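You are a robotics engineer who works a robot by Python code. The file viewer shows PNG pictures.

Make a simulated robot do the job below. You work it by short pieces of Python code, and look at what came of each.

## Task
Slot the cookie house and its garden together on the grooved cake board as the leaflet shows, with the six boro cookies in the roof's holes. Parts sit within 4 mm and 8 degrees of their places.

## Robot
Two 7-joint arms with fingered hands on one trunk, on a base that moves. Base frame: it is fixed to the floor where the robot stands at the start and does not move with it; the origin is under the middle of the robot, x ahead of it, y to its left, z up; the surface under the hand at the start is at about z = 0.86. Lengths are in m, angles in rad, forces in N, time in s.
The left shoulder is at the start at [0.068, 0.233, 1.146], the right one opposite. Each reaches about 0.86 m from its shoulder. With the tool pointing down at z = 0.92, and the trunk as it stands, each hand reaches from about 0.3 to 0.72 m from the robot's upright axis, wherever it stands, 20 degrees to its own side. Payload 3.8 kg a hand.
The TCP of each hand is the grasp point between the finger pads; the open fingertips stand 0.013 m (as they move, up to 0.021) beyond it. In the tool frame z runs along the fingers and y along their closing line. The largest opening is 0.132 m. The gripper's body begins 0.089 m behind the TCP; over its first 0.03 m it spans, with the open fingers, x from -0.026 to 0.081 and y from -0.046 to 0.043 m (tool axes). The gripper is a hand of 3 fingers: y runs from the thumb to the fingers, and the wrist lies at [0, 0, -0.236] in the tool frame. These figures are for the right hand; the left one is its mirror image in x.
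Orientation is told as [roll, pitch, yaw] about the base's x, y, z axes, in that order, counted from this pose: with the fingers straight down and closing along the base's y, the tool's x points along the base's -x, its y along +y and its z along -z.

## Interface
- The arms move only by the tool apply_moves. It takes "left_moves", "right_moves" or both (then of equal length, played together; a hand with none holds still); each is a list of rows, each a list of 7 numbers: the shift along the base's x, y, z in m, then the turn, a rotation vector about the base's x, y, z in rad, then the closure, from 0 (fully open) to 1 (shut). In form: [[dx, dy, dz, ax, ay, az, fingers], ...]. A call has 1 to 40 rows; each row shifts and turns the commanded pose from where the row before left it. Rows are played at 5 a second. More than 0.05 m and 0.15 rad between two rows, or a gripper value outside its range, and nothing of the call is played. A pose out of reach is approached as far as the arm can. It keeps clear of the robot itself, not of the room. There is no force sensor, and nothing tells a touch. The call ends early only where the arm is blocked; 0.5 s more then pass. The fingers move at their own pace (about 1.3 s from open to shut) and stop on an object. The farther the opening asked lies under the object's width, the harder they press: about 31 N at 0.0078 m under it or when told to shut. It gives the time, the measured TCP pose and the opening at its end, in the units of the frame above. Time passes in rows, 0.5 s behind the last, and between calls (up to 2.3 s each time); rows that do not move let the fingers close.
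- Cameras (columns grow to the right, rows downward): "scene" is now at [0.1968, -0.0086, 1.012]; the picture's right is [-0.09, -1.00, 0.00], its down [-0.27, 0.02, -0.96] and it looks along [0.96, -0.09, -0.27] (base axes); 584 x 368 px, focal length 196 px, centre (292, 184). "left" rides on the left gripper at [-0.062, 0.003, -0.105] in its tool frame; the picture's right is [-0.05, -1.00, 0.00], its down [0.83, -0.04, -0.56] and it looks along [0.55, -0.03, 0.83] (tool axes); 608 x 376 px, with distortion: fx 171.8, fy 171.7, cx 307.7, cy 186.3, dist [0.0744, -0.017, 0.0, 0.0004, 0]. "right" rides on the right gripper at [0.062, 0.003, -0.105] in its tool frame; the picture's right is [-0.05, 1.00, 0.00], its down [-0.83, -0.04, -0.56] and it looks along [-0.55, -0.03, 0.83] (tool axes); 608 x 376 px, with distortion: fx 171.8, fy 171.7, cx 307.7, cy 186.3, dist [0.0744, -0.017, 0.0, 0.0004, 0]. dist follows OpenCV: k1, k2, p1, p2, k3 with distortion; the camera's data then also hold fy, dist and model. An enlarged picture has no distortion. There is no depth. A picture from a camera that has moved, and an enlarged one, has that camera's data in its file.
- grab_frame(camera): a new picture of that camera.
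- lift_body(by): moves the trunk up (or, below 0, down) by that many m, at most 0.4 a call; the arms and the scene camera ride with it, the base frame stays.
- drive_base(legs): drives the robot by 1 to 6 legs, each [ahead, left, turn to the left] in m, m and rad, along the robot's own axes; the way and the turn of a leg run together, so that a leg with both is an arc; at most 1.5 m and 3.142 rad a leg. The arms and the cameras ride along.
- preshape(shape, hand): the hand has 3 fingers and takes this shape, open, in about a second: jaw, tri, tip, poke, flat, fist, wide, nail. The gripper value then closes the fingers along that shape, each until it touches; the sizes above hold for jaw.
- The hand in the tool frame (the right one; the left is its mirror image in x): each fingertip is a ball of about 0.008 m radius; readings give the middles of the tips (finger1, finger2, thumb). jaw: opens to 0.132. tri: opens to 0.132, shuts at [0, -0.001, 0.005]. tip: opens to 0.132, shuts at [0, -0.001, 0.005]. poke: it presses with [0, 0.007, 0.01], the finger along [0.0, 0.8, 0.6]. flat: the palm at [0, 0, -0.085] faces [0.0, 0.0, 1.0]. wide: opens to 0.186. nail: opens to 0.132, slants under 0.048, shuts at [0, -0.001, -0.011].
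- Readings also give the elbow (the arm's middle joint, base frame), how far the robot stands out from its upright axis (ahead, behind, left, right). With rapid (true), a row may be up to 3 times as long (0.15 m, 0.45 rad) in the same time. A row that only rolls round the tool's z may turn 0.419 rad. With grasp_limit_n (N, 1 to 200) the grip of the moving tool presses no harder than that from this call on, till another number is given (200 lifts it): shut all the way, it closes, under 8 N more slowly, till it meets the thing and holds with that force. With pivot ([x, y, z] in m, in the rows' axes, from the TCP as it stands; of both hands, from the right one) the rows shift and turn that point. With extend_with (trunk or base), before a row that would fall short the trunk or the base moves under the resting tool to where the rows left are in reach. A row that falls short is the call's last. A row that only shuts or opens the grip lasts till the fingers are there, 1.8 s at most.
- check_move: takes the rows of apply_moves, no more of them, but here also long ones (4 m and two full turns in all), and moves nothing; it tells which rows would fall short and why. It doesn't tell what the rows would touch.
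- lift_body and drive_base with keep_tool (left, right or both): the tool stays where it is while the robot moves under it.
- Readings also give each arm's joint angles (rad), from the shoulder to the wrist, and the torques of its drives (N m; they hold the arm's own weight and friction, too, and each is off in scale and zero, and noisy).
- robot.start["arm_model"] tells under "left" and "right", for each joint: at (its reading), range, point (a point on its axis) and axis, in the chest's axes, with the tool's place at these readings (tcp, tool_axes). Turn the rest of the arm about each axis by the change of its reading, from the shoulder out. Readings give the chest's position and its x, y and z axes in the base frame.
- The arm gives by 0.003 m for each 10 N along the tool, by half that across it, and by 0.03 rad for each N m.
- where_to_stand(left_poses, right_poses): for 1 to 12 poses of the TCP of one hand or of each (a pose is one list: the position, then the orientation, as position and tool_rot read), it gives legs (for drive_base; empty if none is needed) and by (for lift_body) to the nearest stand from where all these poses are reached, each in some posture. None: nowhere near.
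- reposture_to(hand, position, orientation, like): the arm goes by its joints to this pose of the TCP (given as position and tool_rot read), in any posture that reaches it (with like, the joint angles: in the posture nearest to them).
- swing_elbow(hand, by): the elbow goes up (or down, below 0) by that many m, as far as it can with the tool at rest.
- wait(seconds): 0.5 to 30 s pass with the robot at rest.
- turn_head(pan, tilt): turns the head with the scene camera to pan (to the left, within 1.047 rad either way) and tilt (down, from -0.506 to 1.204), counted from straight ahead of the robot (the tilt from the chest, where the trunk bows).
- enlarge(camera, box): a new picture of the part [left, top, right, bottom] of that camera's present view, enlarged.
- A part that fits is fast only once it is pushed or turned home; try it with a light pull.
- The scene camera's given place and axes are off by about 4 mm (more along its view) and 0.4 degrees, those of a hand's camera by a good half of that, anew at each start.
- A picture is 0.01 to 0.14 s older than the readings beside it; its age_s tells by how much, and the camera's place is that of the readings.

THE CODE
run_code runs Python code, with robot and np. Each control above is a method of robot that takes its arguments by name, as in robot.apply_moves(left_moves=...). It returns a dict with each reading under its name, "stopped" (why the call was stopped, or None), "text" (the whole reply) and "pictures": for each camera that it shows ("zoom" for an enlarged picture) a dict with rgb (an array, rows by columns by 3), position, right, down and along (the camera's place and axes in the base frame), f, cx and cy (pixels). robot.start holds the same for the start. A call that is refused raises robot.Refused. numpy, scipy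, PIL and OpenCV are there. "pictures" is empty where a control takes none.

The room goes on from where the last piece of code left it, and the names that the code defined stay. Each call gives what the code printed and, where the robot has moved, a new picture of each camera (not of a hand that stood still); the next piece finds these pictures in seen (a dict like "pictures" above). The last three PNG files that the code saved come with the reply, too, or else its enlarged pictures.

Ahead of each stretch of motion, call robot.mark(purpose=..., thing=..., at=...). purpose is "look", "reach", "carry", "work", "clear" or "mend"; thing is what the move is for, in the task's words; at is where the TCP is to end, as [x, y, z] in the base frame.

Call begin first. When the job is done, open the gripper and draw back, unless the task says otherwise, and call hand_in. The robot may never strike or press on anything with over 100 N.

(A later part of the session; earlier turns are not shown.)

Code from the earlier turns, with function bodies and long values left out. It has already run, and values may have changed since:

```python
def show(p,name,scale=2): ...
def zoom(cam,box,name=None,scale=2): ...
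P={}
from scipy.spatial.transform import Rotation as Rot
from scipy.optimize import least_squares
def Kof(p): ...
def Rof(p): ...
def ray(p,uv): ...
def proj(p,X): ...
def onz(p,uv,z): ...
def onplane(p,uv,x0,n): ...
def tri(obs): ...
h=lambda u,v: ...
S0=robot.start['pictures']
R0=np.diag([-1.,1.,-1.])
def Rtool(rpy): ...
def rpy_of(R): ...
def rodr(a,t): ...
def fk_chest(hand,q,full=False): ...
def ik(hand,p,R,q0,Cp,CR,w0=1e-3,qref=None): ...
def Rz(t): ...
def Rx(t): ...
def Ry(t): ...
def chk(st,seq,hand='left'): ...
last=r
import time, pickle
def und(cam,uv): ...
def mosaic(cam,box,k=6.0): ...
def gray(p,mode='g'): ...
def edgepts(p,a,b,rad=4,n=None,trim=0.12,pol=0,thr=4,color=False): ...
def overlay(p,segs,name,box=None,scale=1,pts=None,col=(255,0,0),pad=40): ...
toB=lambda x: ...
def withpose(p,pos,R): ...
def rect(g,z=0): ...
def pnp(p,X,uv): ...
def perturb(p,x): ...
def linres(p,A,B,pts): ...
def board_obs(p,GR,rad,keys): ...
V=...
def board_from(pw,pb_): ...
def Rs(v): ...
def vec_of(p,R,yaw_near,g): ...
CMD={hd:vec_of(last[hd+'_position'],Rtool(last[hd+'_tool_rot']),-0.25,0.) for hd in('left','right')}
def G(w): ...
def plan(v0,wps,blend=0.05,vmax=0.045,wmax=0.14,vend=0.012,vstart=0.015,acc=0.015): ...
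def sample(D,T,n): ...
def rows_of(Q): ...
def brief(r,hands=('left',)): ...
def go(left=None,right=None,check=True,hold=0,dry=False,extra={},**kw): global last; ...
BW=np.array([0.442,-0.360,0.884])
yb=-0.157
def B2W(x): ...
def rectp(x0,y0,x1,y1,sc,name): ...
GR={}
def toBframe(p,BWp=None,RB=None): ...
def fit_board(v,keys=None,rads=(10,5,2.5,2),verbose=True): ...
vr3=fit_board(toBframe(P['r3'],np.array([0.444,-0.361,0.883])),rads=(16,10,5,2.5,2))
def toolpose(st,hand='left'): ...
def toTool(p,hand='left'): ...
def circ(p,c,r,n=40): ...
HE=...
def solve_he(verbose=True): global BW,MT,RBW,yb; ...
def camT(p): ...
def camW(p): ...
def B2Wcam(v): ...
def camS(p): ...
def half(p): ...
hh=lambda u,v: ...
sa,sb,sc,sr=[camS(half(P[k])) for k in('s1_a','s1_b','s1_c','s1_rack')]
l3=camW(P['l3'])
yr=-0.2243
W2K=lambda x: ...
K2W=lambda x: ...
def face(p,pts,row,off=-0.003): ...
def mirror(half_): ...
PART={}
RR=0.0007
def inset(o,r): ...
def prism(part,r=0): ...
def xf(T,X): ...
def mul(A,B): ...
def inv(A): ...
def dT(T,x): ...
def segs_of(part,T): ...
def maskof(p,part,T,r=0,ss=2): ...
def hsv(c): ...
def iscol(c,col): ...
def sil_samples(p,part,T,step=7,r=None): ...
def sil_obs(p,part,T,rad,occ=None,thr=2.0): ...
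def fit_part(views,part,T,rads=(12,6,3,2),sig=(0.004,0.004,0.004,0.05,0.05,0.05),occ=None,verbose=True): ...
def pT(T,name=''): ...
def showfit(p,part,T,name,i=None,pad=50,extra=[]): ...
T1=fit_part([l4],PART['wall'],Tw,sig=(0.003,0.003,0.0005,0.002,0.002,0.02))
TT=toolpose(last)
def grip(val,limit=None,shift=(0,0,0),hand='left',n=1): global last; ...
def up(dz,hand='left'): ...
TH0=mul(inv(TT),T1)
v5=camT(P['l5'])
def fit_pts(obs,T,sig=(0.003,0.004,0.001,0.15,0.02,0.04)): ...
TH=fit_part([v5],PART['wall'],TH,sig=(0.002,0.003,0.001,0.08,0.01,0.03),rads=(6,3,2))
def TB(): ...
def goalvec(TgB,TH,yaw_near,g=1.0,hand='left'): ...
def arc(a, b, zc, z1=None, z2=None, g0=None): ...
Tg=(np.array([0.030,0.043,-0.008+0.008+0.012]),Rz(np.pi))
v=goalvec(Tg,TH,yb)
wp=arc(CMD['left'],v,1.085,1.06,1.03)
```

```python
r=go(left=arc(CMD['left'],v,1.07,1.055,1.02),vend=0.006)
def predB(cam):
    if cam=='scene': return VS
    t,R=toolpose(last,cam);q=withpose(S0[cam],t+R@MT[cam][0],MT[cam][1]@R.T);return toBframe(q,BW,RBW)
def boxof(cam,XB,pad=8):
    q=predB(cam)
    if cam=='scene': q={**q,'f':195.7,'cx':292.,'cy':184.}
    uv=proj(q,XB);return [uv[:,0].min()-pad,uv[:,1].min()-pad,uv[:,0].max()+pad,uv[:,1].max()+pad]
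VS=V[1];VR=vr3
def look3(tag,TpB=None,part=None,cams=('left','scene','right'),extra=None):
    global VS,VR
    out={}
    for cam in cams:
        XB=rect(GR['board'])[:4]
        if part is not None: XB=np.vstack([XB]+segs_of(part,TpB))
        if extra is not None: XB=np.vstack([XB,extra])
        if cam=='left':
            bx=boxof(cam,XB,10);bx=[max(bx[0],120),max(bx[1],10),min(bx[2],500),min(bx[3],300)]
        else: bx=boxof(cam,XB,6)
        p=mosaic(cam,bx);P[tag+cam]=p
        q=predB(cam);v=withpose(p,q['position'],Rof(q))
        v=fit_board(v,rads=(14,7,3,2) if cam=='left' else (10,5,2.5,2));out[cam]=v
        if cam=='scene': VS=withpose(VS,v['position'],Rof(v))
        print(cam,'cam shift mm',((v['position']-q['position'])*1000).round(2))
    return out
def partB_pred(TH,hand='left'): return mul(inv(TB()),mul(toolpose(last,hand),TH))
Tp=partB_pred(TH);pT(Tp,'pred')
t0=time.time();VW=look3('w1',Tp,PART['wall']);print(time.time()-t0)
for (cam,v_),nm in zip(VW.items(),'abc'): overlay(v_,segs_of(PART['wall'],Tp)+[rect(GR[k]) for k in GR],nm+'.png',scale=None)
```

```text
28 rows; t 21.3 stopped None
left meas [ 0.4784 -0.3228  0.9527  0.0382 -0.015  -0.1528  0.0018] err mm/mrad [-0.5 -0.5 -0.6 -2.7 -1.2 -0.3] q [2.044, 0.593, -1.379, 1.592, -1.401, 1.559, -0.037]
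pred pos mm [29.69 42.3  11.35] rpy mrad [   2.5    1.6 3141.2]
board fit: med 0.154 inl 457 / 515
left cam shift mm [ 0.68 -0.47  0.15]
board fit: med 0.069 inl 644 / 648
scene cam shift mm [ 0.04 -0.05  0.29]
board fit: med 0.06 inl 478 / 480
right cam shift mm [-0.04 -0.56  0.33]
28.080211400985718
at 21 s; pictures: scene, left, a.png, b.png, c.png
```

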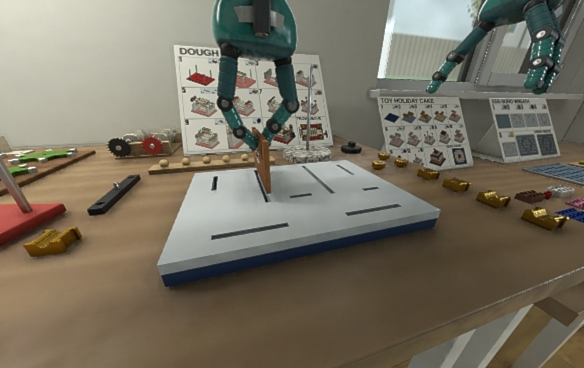

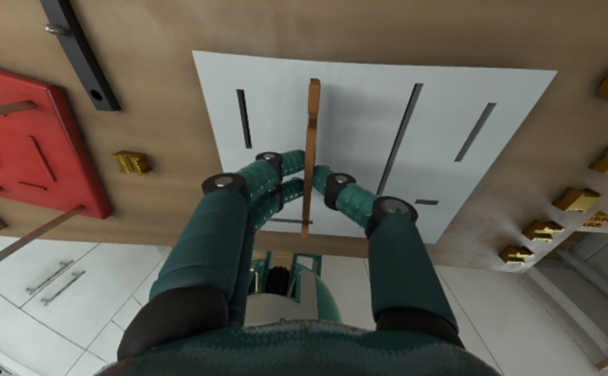

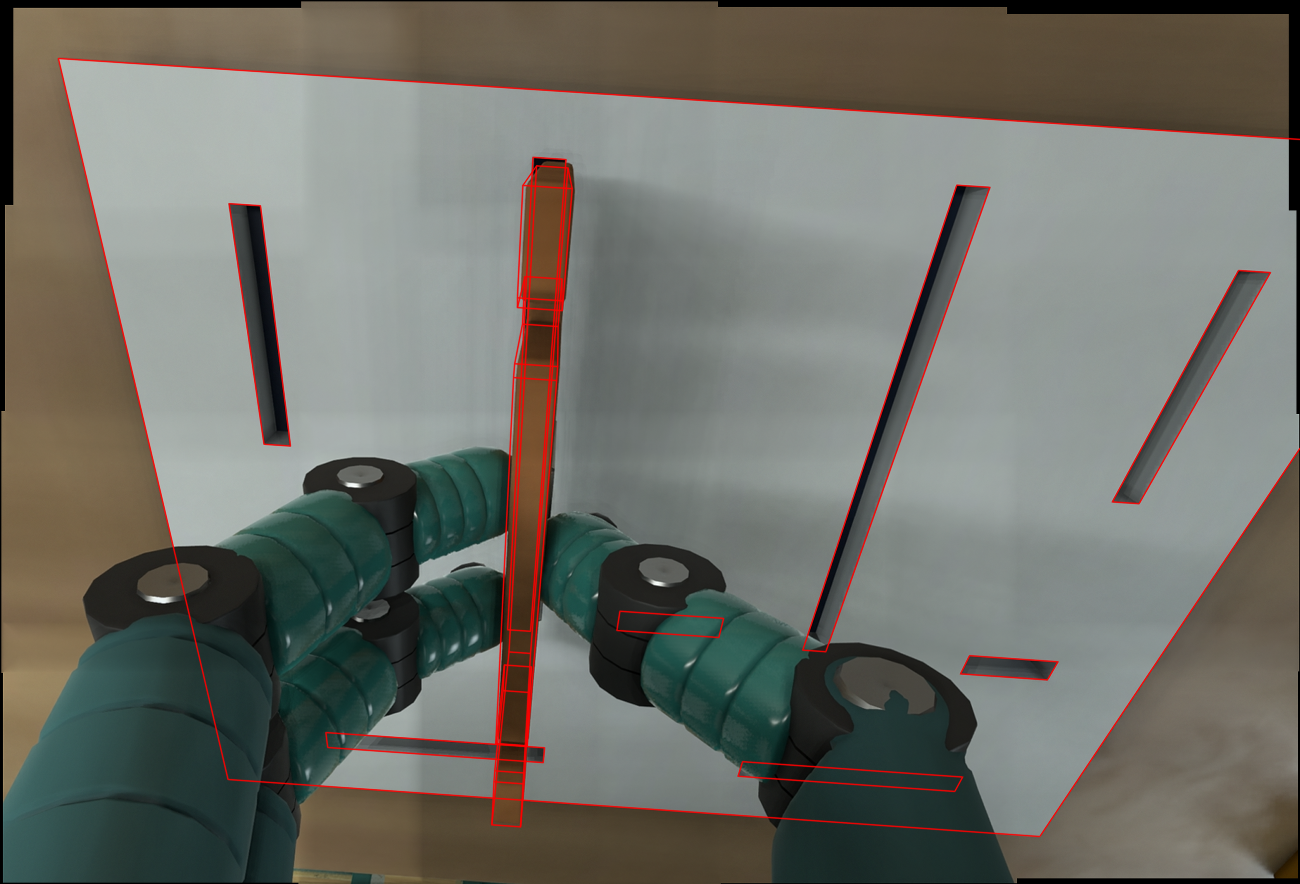

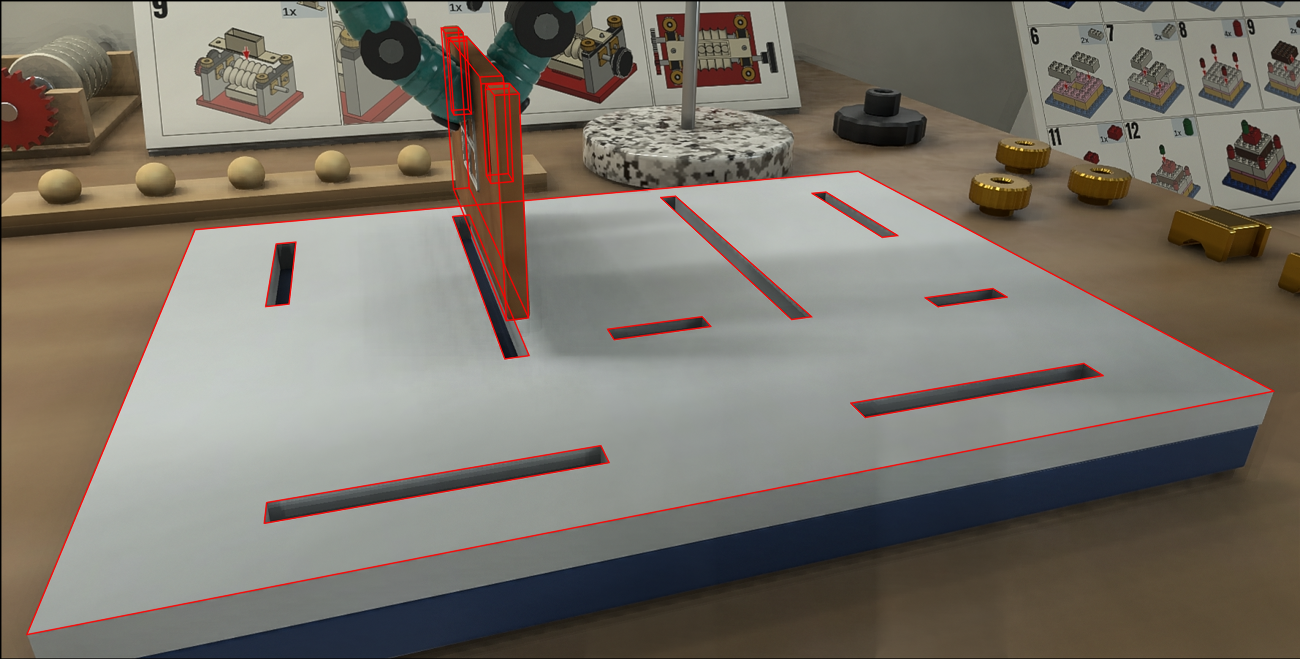

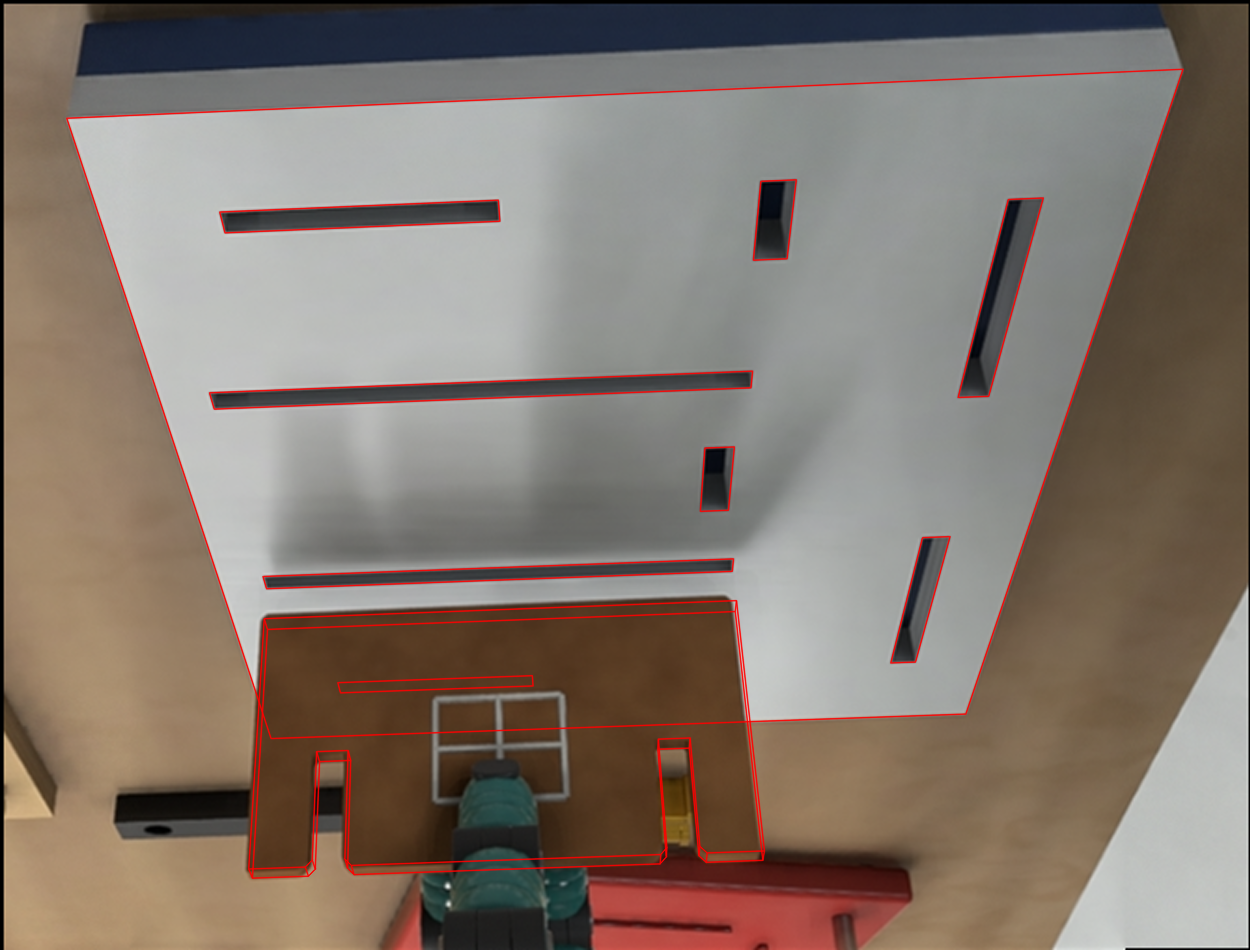

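```python
def fit_shape(views,mk,a0,T,rads=(6,3,2,2),sa=1.5,sig=(0.004,0.004,0.004,0.05,0.05,0.05),occ=None):
    a=np.array(a0,float);T0=T;sig=np.array(sig)
    def allE(part,r):
        E=[]
        for A,B in prism(part,r):
            n=len(A)
            for i in range(n): j=(i+1)%n;E+=[(A[i],A[j]),(B[i],B[j]),(A[i],B[i])]
        return np.array(E)
    for rad in rads:
        part=mk(a);OB=[sil_obs(p,part,T,rad,occ) for p in views];E=allE(part,RR);ID=[]
        for X,N,Q,Rp in OB:
            d=E[:,1]-E[:,0];t=np.clip(((X[:,None]-E[None,:,0])*d[None]).sum(2)/(d*d).sum(1)[None],0,1)
            e=np.linalg.norm(E[None,:,0]+t[...,None]*d[None]-X[:,None],axis=2);i=e.argmin(1) if len(X) else np.zeros(0,int);ID.append((i,t[np.arange(len(X)),i]))
        def f(x):
            T1=dT(T,x[:6]);E1=allE(mk(a+x[6:]*1000),RR);res=[]
            for p,(X,N,Q,Rp),(i,t) in zip(views,OB,ID):
                if len(X): X1=E1[i,0]+t[:,None]*(E1[i,1]-E1[i,0]);res.append(((proj(p,xf(T1,X1))-Q)*N).sum(1)+Rp)
            D=mul(inv(T0),T1);res.append(np.r_[D[0],Rot.from_matrix(D[1]).as_rotvec()]/sig);res.append((a+x[6:]*1000-a0)/sa)
            return np.concatenate(res)
        r_=least_squares(f,np.zeros(6+len(a)),loss='soft_l1',f_scale=max(0.4,rad/6),x_scale=1e-3)
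        r_=least_squares(f,r_.x,loss='cauchy',f_scale=max(0.5,rad/5),x_scale=1e-3)
        T=dT(T,r_.x[:6]);a=a+r_.x[6:]*1000
    sd=np.sqrt(np.diag(np.linalg.pinv(r_.jac.T@r_.jac)))*1000
    print('shape n',[len(o[0]) for o in OB],'med',np.median(np.abs(r_.fun)).round(2),'\n a',a.round(2),'\n sd',sd[6:].round(2));fit_part.OB=OB
    return a,T
def mkwall(a):
    L,H,s0,s1,sz,t,c1,c2=a
    return dict(o=mirror([(L-c2,0),(L,c2),(L,H),(s1+c1,H),(s1,H-c1),(s1,sz),(s0,sz),(s0,H-c1),(s0-c1,H)]),t=t/1000,holes=[],col='brown')
views=list(VW.values())
T_=fit_part(views,PART['wall'],Tp);pT(T_)
a,T_=fit_shape(views,mkwall,[58,60,36.3,43.7,33.7,6,1.5,1.2],T_);pT(T_)
for i,nm in enumerate('abc'): showfit(views[i],mkwall(a),T_,nm+'.png',i)
```

```text
part fit n [295, 86, 143] med 0.29 sd mm/mrad [0.09 0.06 0.1  1.07 2.21 0.43]
 pos mm [30.66 41.34 10.19] rpy mrad [  14.2    4.8 3139.6]
shape n [285, 97, 147] med 0.12 
 a [57.91 61.74 36.38 43.56 35.63  5.96  2.35  1.14] 
 sd [0.07 0.11 0.13 0.13 0.24 0.02 0.35 0.31]
 pos mm [30.68 41.35 10.15] rpy mrad [  13.6    4.9 3139.7]
at 21 s; pictures: a.png, b.png, c.png
```

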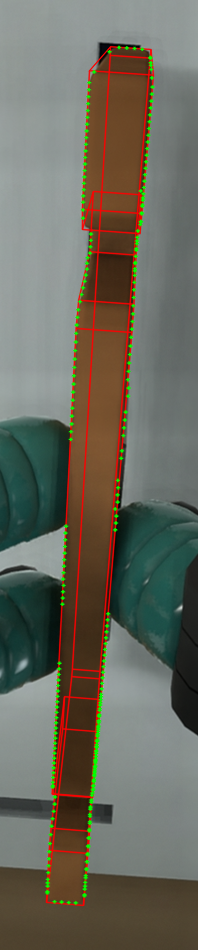

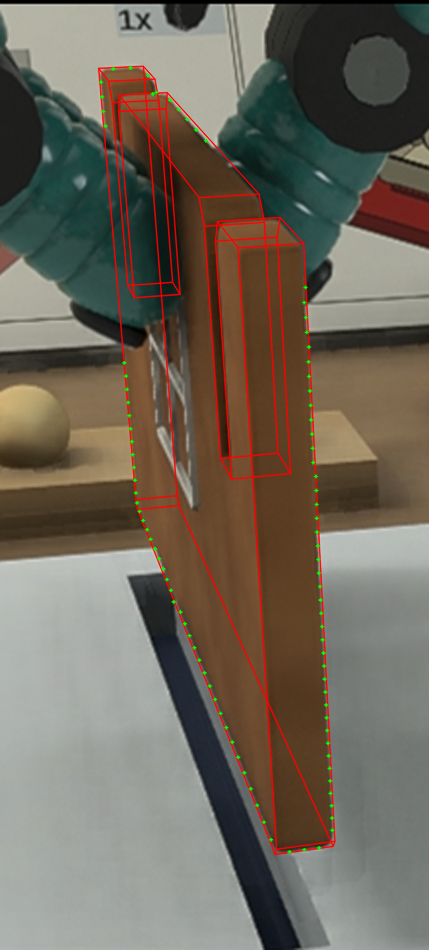

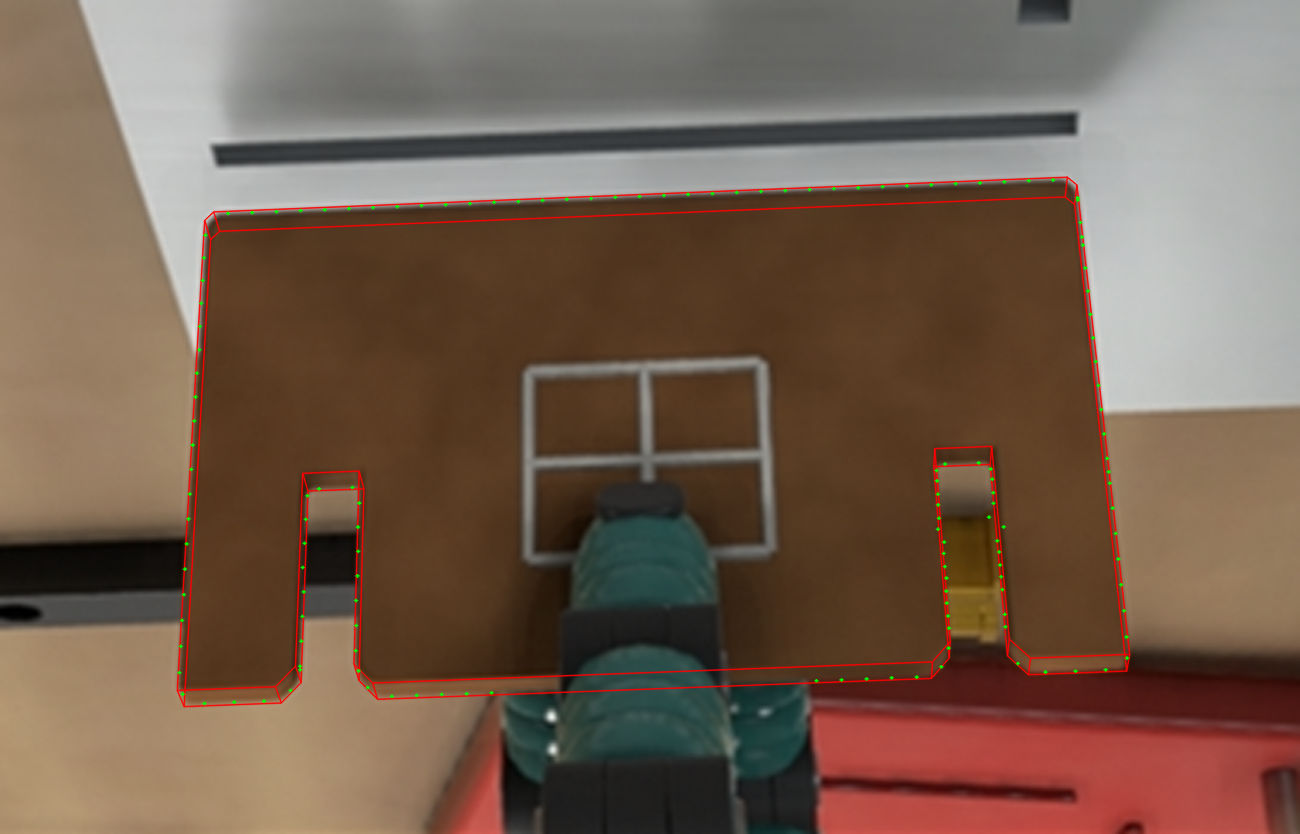

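```python
v_=V[1]
print('groove floor',onplane(v_,(637,152),[0.08875,0,0],[1,0,0]),'white',onplane(v_,(66,749),[-0.1,0,0],[1,0,0]),'blue',onplane(v_,(93,822),[-0.1,0,0],[1,0,0]))
PART['wall']=mkwall([58,61.9,36.35,43.65,35.8,6,2.2,1.1])
HE.append(('left',P['w1left']['state'],VW['left'],1.0))
def corrected(Tnow,Tgoal,hand='left'):
    D=mul(mul(TB(),Tgoal),inv(mul(TB(),Tnow)));T=mul(D,(CMD[hand][:3],Rs(CMD[hand])));return vec_of(T[0],T[1],CMD[hand][5],CMD[hand][6])
Tg=(np.array([0.030,0.043,0.002]),Rz(np.pi))
v=corrected(T_,Tg);print(v,(v-CMD['left'])*1000)
r=go(left=[v],vstart=0.004,vend=0.003)
VW=look3('w2',Tg,PART['wall']);views=list(VW.values())
T_=fit_part(views,PART['wall'],Tg,rads=(8,4,2,2));pT(T_)
showfit(views[1],PART['wall'],T_,'a.png',1)
```

```text
groove floor [ 0.0887  0.043  -0.0099] white [-0.1     0.1395 -0.0099] blue [-0.1     0.1394 -0.0231]
[ 0.4786 -0.3214  0.9452  0.0551 -0.0109 -0.1507  1.    ] [-0.2551  0.9058 -8.1471 14.1788  2.8242  1.8149  0.    ]
2 rows; t 22.1 stopped None
left meas [ 0.4789 -0.3213  0.9445  0.0499 -0.0107 -0.1529  0.0018] err mm/mrad [ 0.3  0.1 -0.7 -5.1  0.2 -2.2] q [2.035, 0.586, -1.388, 1.587, -1.407, 1.559, -0.038]
board fit: med 0.186 inl 458 / 536
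left cam shift mm [ 0.14 -0.63  0.8 ]
board fit: med 0.068 inl 633 / 638
scene cam shift mm [-0.09  0.02 -0.01]
board fit: med 0.062 inl 413 / 418
right cam shift mm [-0.15 -0.77  0.52]
part fit n [285, 96, 143] med 0.24 sd mm/mrad [0.12 0.06 0.09 1.11 2.23 0.39]
 pos mm [30.17 43.25  2.35] rpy mrad [   3.3   -0.4 3140.3]
at 22 s; pictures: scene, left, a.png
```

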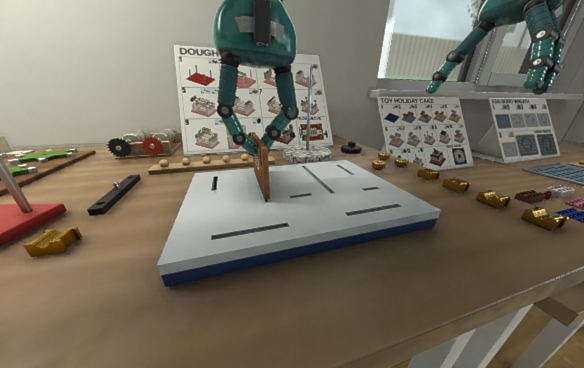

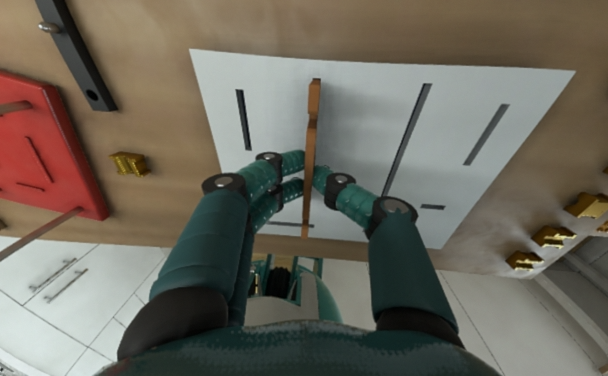

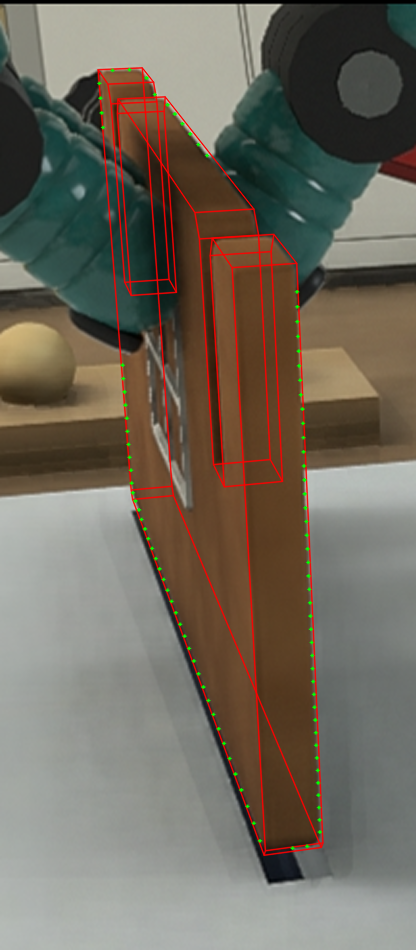

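```python
HE.append(('left',P['w2left']['state'],VW['left'],1.0))
def quick(part,Tp,cams=('scene','right'),rads=(8,4,2,2),occ=None,name=None,tag='q',sig=(0.002,0.002,0.003,0.02,0.02,0.02)):
    vs=[]
    for cam in cams:
        p=mosaic(cam,boxof(cam,np.vstack(segs_of(part,Tp)),8));P[tag+cam]=p
        q=VS if cam=='scene' else VRl
        vs.append(withpose(p,q['position'],Rof(q)))
    T=fit_part(vs,part,Tp,rads=rads,occ=occ,sig=sig);pT(T,'now')
    if name:
        for i,v_ in enumerate(vs): showfit(v_,part,T,name[i]+'.png',i)
    return T
VRl=VW['right']
under=lambda X,c:X[2]<0.0008
Tg=(np.array([0.030,0.043,-0.003]),Rz(np.pi))
r=go(left=[corrected(T_,Tg)],vstart=0.002,vend=0.002,vmax=0.003)
T_=quick(PART['wall'],Tg,occ=under,name='ab')
```

```text
2 rows; t 22.8 stopped None
left meas [ 0.479  -0.3212  0.9393  0.0573 -0.0158 -0.1508  0.0018] err mm/mrad [ 0.6  0.6 -0.6 -1.  -4.  -1.4] q [2.03, 0.576, -1.396, 1.583, -1.414, 1.557, -0.035]
part fit n [64, 104] med 0.18 sd mm/mrad [0.17 0.13 0.15 3.02 3.15 1.35]
now pos mm [30.05 43.14 -2.93] rpy mrad [  -3.4    1.7 3140.1]
at 23 s; pictures: scene, left, a.png, b.png
```

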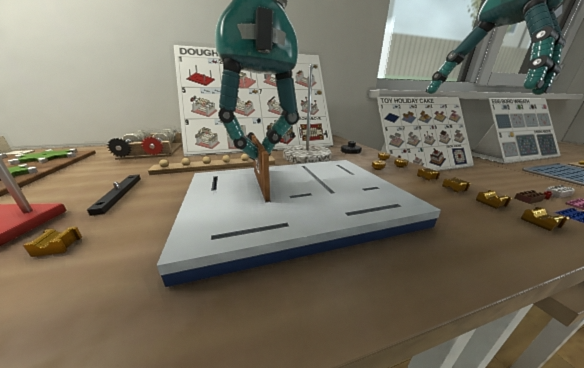

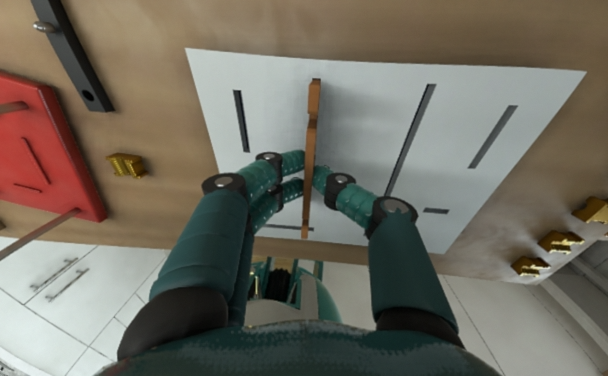

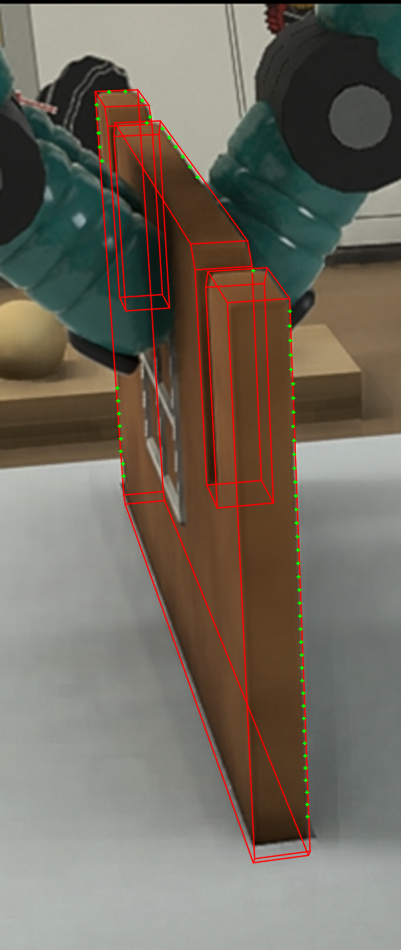

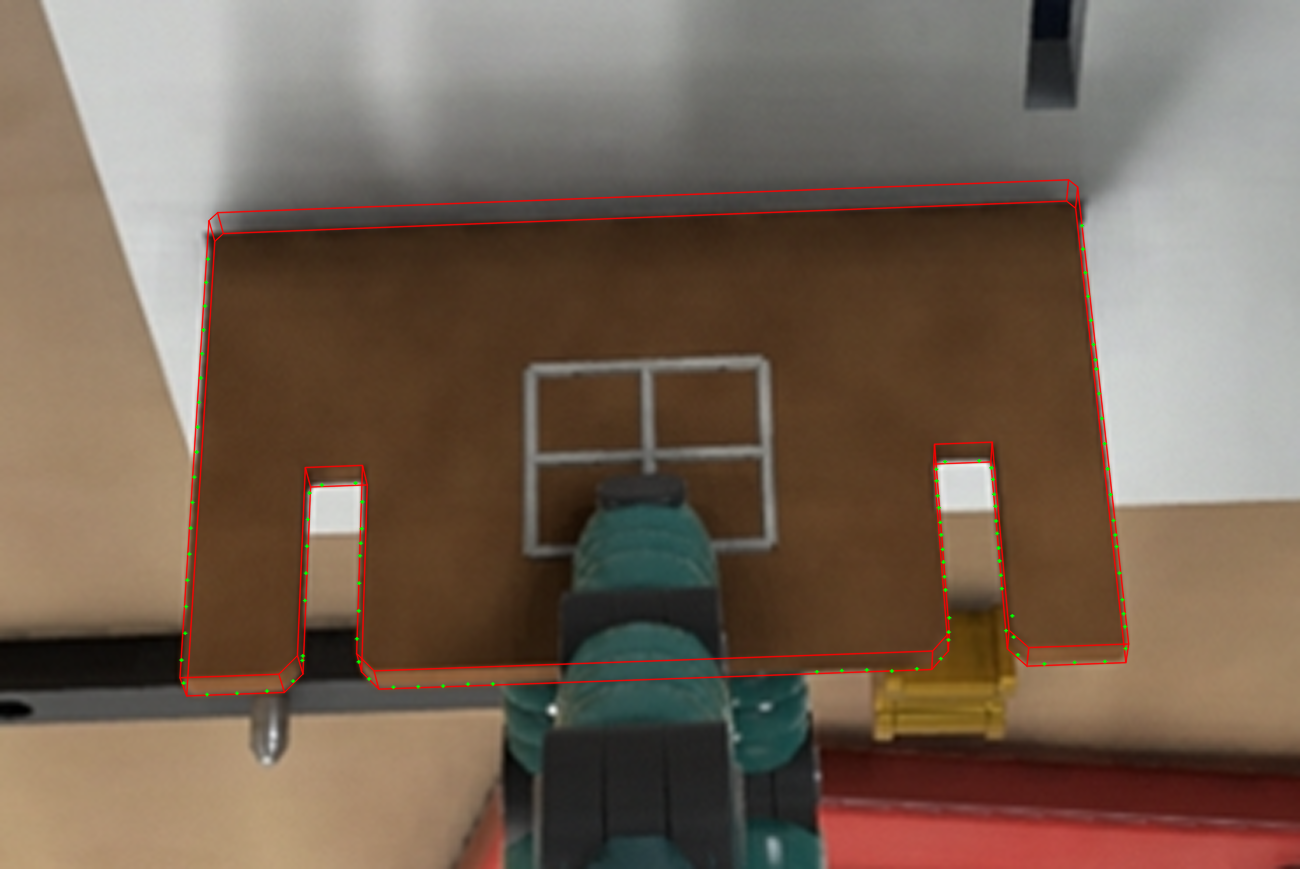

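```python
Tg=(np.array([0.030,0.043,-0.0107]),Rz(np.pi))
v=CMD['left'].copy();v[2]+=Tg[0][2]-T_[0][2]
r=go(left=[v],vstart=0.003,vend=0.002,vmax=0.004)
T_=quick(PART['wall'],Tg,occ=under)
def handpic(tag,name):
    Th=mul(inv(TB()),toolpose(last))
    p=mosaic('scene',boxof('scene',xf(Th,[[0,-0.075,-0.17],[0,0.075,-0.17],[-0.09,0,-0.17],[0,0,0.03],[0,-0.075,0.0],[0,0.075,0.0]]),4),k=5);P[tag]=p
    q=toBframe(withpose(p,VS['position'],Rof(VS)),*Th);show(p,name,1);return q
hq1=handpic('hand1','a.png')
if T_[0][2]<-0.0095:
    robot.mark(purpose='clear',thing='first side wall',at=[float(x) for x in up(0.05)[:3]])
    r=grip(G(0.02))
    hq2=handpic('hand2','b.png')
    T_=quick(PART['wall'],T_,occ=under)
```

```text
2 rows; t 23.5 stopped None
left meas [ 0.4782 -0.3213  0.9317  0.0571 -0.0169 -0.1528  0.0018] err mm/mrad [-0.2  0.5 -0.4 -1.2 -5.1 -3.4] q [2.019, 0.574, -1.403, 1.587, -1.426, 1.546, -0.033]
part fit n [53, 104] med 0.15 sd mm/mrad [0.17 0.22 0.14 4.32 3.16 2.04]
now pos mm [30.08 43.19 -9.92] rpy mrad [  -0.2    0.9 3140.4]
t 24.7 stopped None
left meas [ 0.4782 -0.3211  0.9313  0.0576 -0.0139 -0.1519  0.0203] err mm/mrad [-0.2  0.7 -0.8 -0.7 -2.1 -2.5] q [2.019, 0.574, -1.403, 1.587, -1.426, 1.546, -0.033]
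[[-0.0126, 0.0179, 0.0056], [0.0128, 0.0176, 0.0052], [-0.0001, -0.0185, 0.0042]]
part fit n [76, 105] med 0.17 sd mm/mrad [0.19 0.13 0.13 3.09 3.26 1.  ]
now pos mm [ 30.14  43.12 -10.02] rpy mrad [   0.9    0.8 3139.9]
at 25 s; pictures: scene, left, a.png, b.png
```

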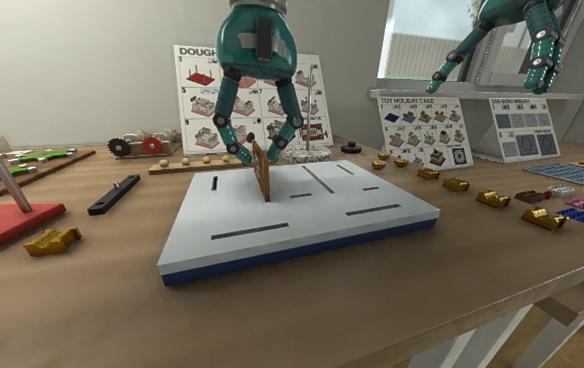

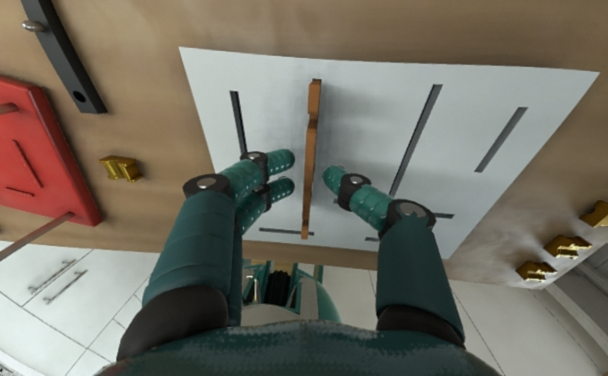

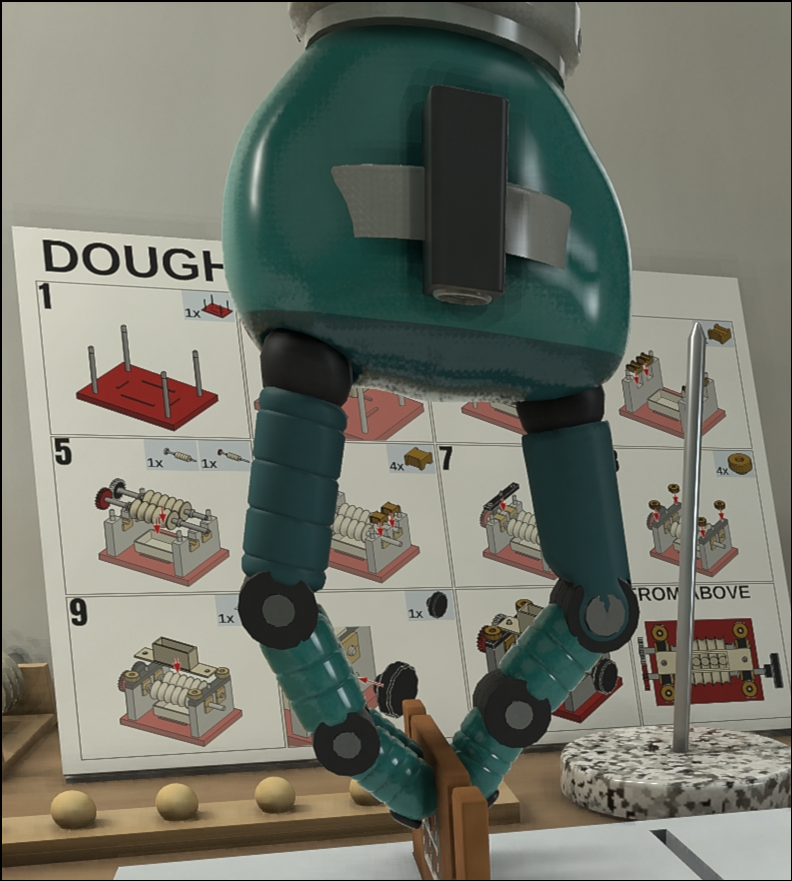

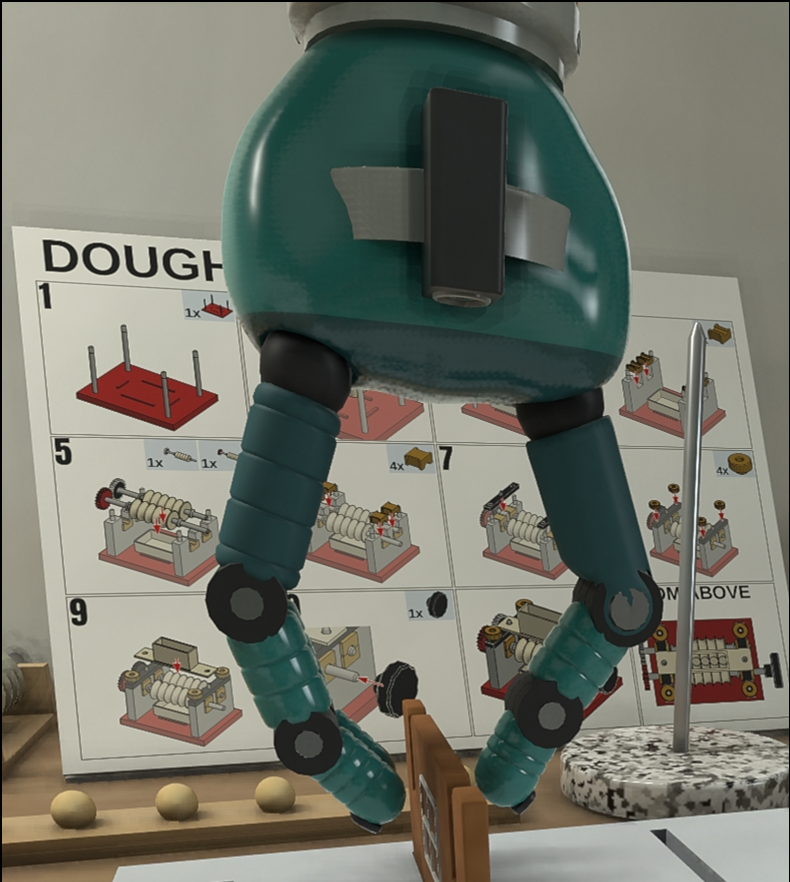

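```python
for q,pts in((hq1,[((346,745),0.022),((277,610),0.0235),((305,365),0.012),((518,717),0.0105),((602,616),0.012),((562,405),0.0)]),(hq2,[((308,744),0.022),((246,603),0.0235),((305,365),0.012),((549,715),0.0105),((627,608),0.012),((562,405),0)])):
    print([ (onplane(q,uv,[x,0,0],[1,0,0])[1:]*1000).round(1) for uv,x in pts])
print('radii',[np.linalg.norm(onplane(hq2,a,[x,0,0],[1,0,0])-onplane(hq2,b,[x,0,0],[1,0,0]))*500 for a,b,x in[((275,744),(341,744),0.021),((206,603),(286,603),0.0235),((515,715),(583,715),0.0105),((590,608),(663,608),0.012)]])
print('nail',onplane(hq2,(378,833),[0.012,0,0],[1,0,0]),onplane(hq2,(352,820),[0.012,0,0],[1,0,0]),onplane(hq2,(518,813),[0.0,0,0],[1,0,0]),onplane(hq2,(535,796),[0.0,0,0],[1,0,0]))
print('torch',onplane(hq2,(462,298),[0.035,0,0],[1,0,0]))
# parts' places from the two left views
l5=camW(P['l5']);l4=camW(P['l4'])
np.set_printoptions(precision=1)
for nm,p,uv,z in[('wall2 near',l3,(588,571),0.9295),('wall2 far',l3,(542,924),0.9295),('gab1 apex',l3,(790,543),0.954),('roof1 near',l3,(1275,232),0.9545),('roof1 far',l3,(1030,799),0.9545),('roof2 near',l3,(1290,595),0.9545),('treeB1',l3,(635,308),0.939),('treeB2',l3,(420,890),0.939),('fence1',l3,(108,142),0.905),('fence1',l3,(135,410),0.905)]:
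    print(nm,W2K(onz(p,uv,z))*1000)
np.set_printoptions(precision=4)
```

```text
[array([25.3, -8.9]), array([ 39.2, -39.8]), array([ 30.3, -89.4]), array([-19.4, -13.3]), array([-40.2, -39.7]), array([-30.3, -87.6])]
[array([33.9, -9.5]), array([ 45.4, -41.4]), array([ 30.2, -89.8]), array([-27.9, -14.2]), array([-47. , -42.2]), array([-30.5, -88.1])]
radii [np.float64(7.553107863169149), np.float64(8.322220466596658), np.float64(9.284086764288505), np.float64(9.931541430375185)]
nail [0.012  0.0173 0.0166] [0.012  0.0238 0.0128] [ 0.     -0.0228  0.0159] [ 0.     -0.0276  0.011 ]
torch [ 0.035   0.0002 -0.1024]
wall2 near [ 96.9 133.8  51.5]
wall2 far [210.3 134.5  51.5]
gab1 apex [ 79.7 173.6  76. ]
roof1 near [ 15.9 250.6  76.5]
roof1 far [142.8 251.1  76.5]
roof2 near [ 86.  289.9  76.5]
treeB1 [ 36.4 134.5  61. ]
treeB2 [191.8  95.9  61. ]
fence1 [12.9 18.6 27. ]
fence1 [69.4 18.4 27. ]
at 25 s; pictures: none, as the robot has not moved
```

```python
def circ2(x,z,r,n=32): return np.array([(x+r*np.cos(t),z+r*np.sin(t)) for t in np.linspace(0,2*np.pi,n,endpoint=False)])/1000
def box2(x0,x1,z0,z1): return np.array([(x0,z0),(x1,z0),(x1,z1),(x0,z1)])/1000
def mkgable(a):
    L,hs,ha,s0,s1,sz,c1,ts,tw,th,tc,hz,hr=a
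    sl=np.array([L,hs-ha]);sl/=np.linalg.norm(sl);nr=np.array([-sl[1],sl[0]]);A=np.array([0,ha])
    t0=A+sl*(ts+tw/2);t1=A+sl*(ts-tw/2)
    return dict(o=mirror([(s0-c1,0),(s0,c1),(s0,sz),(s1,sz),(s1,c1),(s1+c1,0),(L,0),(L,hs),t0,t0+nr*(th-tc),t0+nr*th-sl*tc,t1+nr*th+sl*tc,t1+nr*(th-tc),t1,(0,ha)]),t=0.006,holes=[circ2(0,hz,hr)],col='brown')
AG=[60,48,88,39.35,46.65,26.2,2.2,50.5,12,12,2.5,59.5,8.5];PART['gable']=mkgable(AG)
def mkroof(a):
    L,H,x0,x1,z0,z1,r,za,xb,zb=a
    return dict(o=mirror([(L,0),(L,H)]),t=0.006,holes=[box2(x0,x1,z0,z1),box2(-x1,-x0,z0,z1),circ2(0,za,r),circ2(xb,zb,r),circ2(-xb,zb,r)],col='dark')
AR=[64,87,35.7,44.3,32.2,45.7,8,64.8,20,26.5];PART['roof']=mkroof(AR)
def mktreeA(a):
    L,z0,x1,z1,X1,x2,z2,X2,x3,H,s,sz,c=a
    return dict(o=mirror([(L-1,0),(L,1),(L,z0),(x1,z1),(X1,z1),(x2,z2),(X2,z2),(x3,H),(s+c,H),(s,H-c),(s,sz)]),t=0.006,holes=[],col='green')
ATA=[26,14,17,32.4,21,13,50,16.3,10.6,62,3.65,35.8,2.2];PART['treeA']=mktreeA(ATA)
def mktreeB(a):
    L,z0,x1,z1,X1,x2,z2,X2,x3,H,s,sz,c=a
    return dict(o=mirror([(s,sz),(s,c),(s+c,0),(L,0),(L,z0),(x1,z1),(X1,z1),(x2,z2),(X2,z2),(x3,H)]),t=0.006,holes=[],col='green')
ATB=[26,4,17,22.2,21,12.3,39.8,15.8,2,71.7,3.65,26.2,2.2];PART['treeB']=mktreeB(ATB)
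def mkman(a):
    L,z0,rb,zb,rh,zh,zn=a
    b=[(rb*np.cos(t),zb+rb*np.sin(t)) for t in np.linspace(-np.arccos(min(L/rb,1)),np.arcsin(np.clip((zn-zb)/rb,-1,1)),9)]
    hd=[(rh*np.cos(t),zh+rh*np.sin(t)) for t in np.linspace(np.arcsin(np.clip((zn+1-zh)/rh,-1,1)),np.pi/2,10)];hd[-1]=(0,zh+rh)
    return dict(o=mirror([(L-z0,0),(L,z0)]+b+hd),t=0.006,holes=[],col='yellow')
AMN=[12,1,16.4,23,11.4,46.6,38];PART['man']=mkman(AMN)
def mkdoor(a):
    L,H,c=a
    ar=[(L*np.cos(t),H-L+L*np.sin(t)) for t in np.linspace(0,np.pi/2,8)];ar[-1]=(0,H)
    return dict(o=mirror([(L-c,0),(L,c)]+ar),t=0.006,holes=[],col='pink')
AD=[14,52,1];PART['door']=mkdoor(AD)
def mkfence(a):
    L,h0,h1,c=a
    return dict(o=mirror([(L-c,0),(L,c),(L,h0),(L*.8,h1),(L*.6,h0),(L*.4,h1),(L*.2,h0),(0,h1)]),t=0.006,holes=[],col='white')
AF=[35,28.3,38,1];PART['fence']=mkfence(AF)
ZK=-0.0107
def inrack(x,row): return (K2W([x/1000,0.0176+0.039*row,ZK]),Rz(yr))
OBJ={'wall2':('wall',inrack(153.5,3)),'gable1':('gable',inrack(79,4)),'gable2':('gable',inrack(148.5,5)),'roof1':('roof',inrack(79.3,6)),'roof2':('roof',inrack(149.5,7)),
'treeA1':('treeA',inrack(35.7,1)),'treeA2':('treeA',inrack(190.5,1)),'treeB1':('treeB',inrack(36,3)),'treeB2':('treeB',inrack(191,2)),'man':('man',inrack(113.5,1)),'door':('door',inrack(113,0)),'fence1':('fence',inrack(40,0)),'fence2':('fence',inrack(186.5,0))}
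OBJ['wall1']=('wall',mul(TB(),T_))
def hand_spheres(w,hand='left'):
    u=(w*1000-2)/18.;L=lambda a,b:np.array(a,float)+(np.array(b,float)-np.array(a,float))*u
    S=[]
    for xs,ch in(((-12.3,12.3),[L((8.8,5.2),(17.8,5.4)),L((25.3,-8.9),(33.9,-9.5)),L((39.2,-39.8),(45.4,-41.4)),np.array([30.3,-89])]),((0,),[L((-8.7,3.4),(-18.5,4.2)),L((-19.4,-13.3),(-27.9,-14.2)),L((-40.2,-39.7),(-47,-42.2)),np.array([-30.3,-88])])):
        rr=[8,9.2,10.3,11]
        for x in xs:
            for i in range(3):
                for t in np.linspace(0,1,8): c=ch[i]+(ch[i+1]-ch[i])*t;S.append([x,c[0],c[1],rr[i]+(rr[i+1]-rr[i])*t])
            S.append([x,ch[0][0]+np.sign(ch[0][0])*3,ch[0][1]+8.5,3])
    for y in np.linspace(-22,22,5):
        for z in(-112,-135): S.append([0,y,z,26])
    S+=[[-62,3,-112,20],[36,0,-112,12]]
    S=np.array(S)/1000
    if hand=='right': S[:,0]*=-1
    return S
def sd_poly(o,Pq):
    a=o;b=np.roll(o,-1,0);d=b-a;t=np.clip(((Pq[:,None]-a[None])*d[None]).sum(2)/np.maximum((d*d).sum(1),1e-14)[None],0,1)
    ds=np.linalg.norm(a[None]+t[...,None]*d[None]-Pq[:,None],axis=2).min(1)
    c=((a[None,:,1]>Pq[:,None,1])!=(b[None,:,1]>Pq[:,None,1]))&(Pq[:,None,0]<d[None,:,0]*(Pq[:,None,1]-a[None,:,1])/(d[None,:,1]+1e-15)+a[None,:,0])
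    return np.where(c.sum(1)%2==1,-ds,ds)
def sd_part(part,T,X):
    Y=xf(inv(T),X);d2=sd_poly(part['o'],Y[:,[0,2]])
    for hl in part['holes']: d2=np.maximum(d2,-sd_poly(hl,Y[:,[0,2]]))
    dy=np.abs(Y[:,1])-part['t']/2
    return np.minimum(np.maximum(d2,dy),0)+np.hypot(np.maximum(d2,0),np.maximum(dy,0))
def clearance(v,w,skip=(),lift=0.06,top=3,hand='left',along=None):
    S=hand_spheres(w,hand);X=xf((np.array(v[:3]),Rs(v)),S[:,:3]);dv=np.array([0,0,1.]) if along is None else np.array(along)
    X=np.vstack([X+dv*z for z in np.linspace(0,lift,1+int(lift/0.005))]);r=np.tile(S[:,3],len(X)//len(S))
    out=sorted((round(float((sd_part(PART[k],T,X)-r).min())*1000,1),n) for n,(k,T) in OBJ.items() if n not in skip)
    return out[:top]
def graspvec(name,x,z,flip,w,tilt=(0,0)):
    # tip centres at (x,z) mm in the plate; flip 0: camera on the far side
    k,T=OBJ[name];R=T[1]@Rx(tilt[0])@Ry(tilt[1])@Rz(np.pi*flip)@R0;p=xf(T,[x/1000,0,z/1000])-R@[0,0.0009,0.0045]
    return vec_of(p,R,yr+np.pi*flip,G(w))
for fl in(0,1):
    for x in(0,3,6): print(fl,x,clearance(graspvec('wall2',x,54,fl,0.018),0.018,skip=['wall2']))
overlay(l3,sum([segs_of(PART[k],T) for n,(k,T) in OBJ.items() if n!='wall1'],[]),'a.png',scale=1)
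overlay(sr,sum([segs_of(PART[k],T)[:1] for n,(k,T) in OBJ.items() if n!='wall1'],[]),'b.png',scale=2.5)
```

```text
Traceback (most recent call last):
  File "code37", line 9, in <module>
    AG=[60,48,88,39.35,46.65,26.2,2.2,50.5,12,12,2.5,59.5,8.5];PART['gable']=mkgable(AG)
                                                                             ~~~~~~~^^^^
  File "code37", line 6, in mkgable
    sl=np.array([L,hs-ha]);sl/=np.linalg.norm(sl);nr=np.array([-sl[1],sl[0]]);A=np.array([0,ha])
                           ^^^^^^^^^^^^^^^^^^^^^^
numpy._core._exceptions._UFuncOutputCastingError: Cannot cast ufunc 'divide' output from dtype('float64') to dtype('int64') with casting rule 'same_kind'
at 25 s; pictures: none, as the robot has not moved
```

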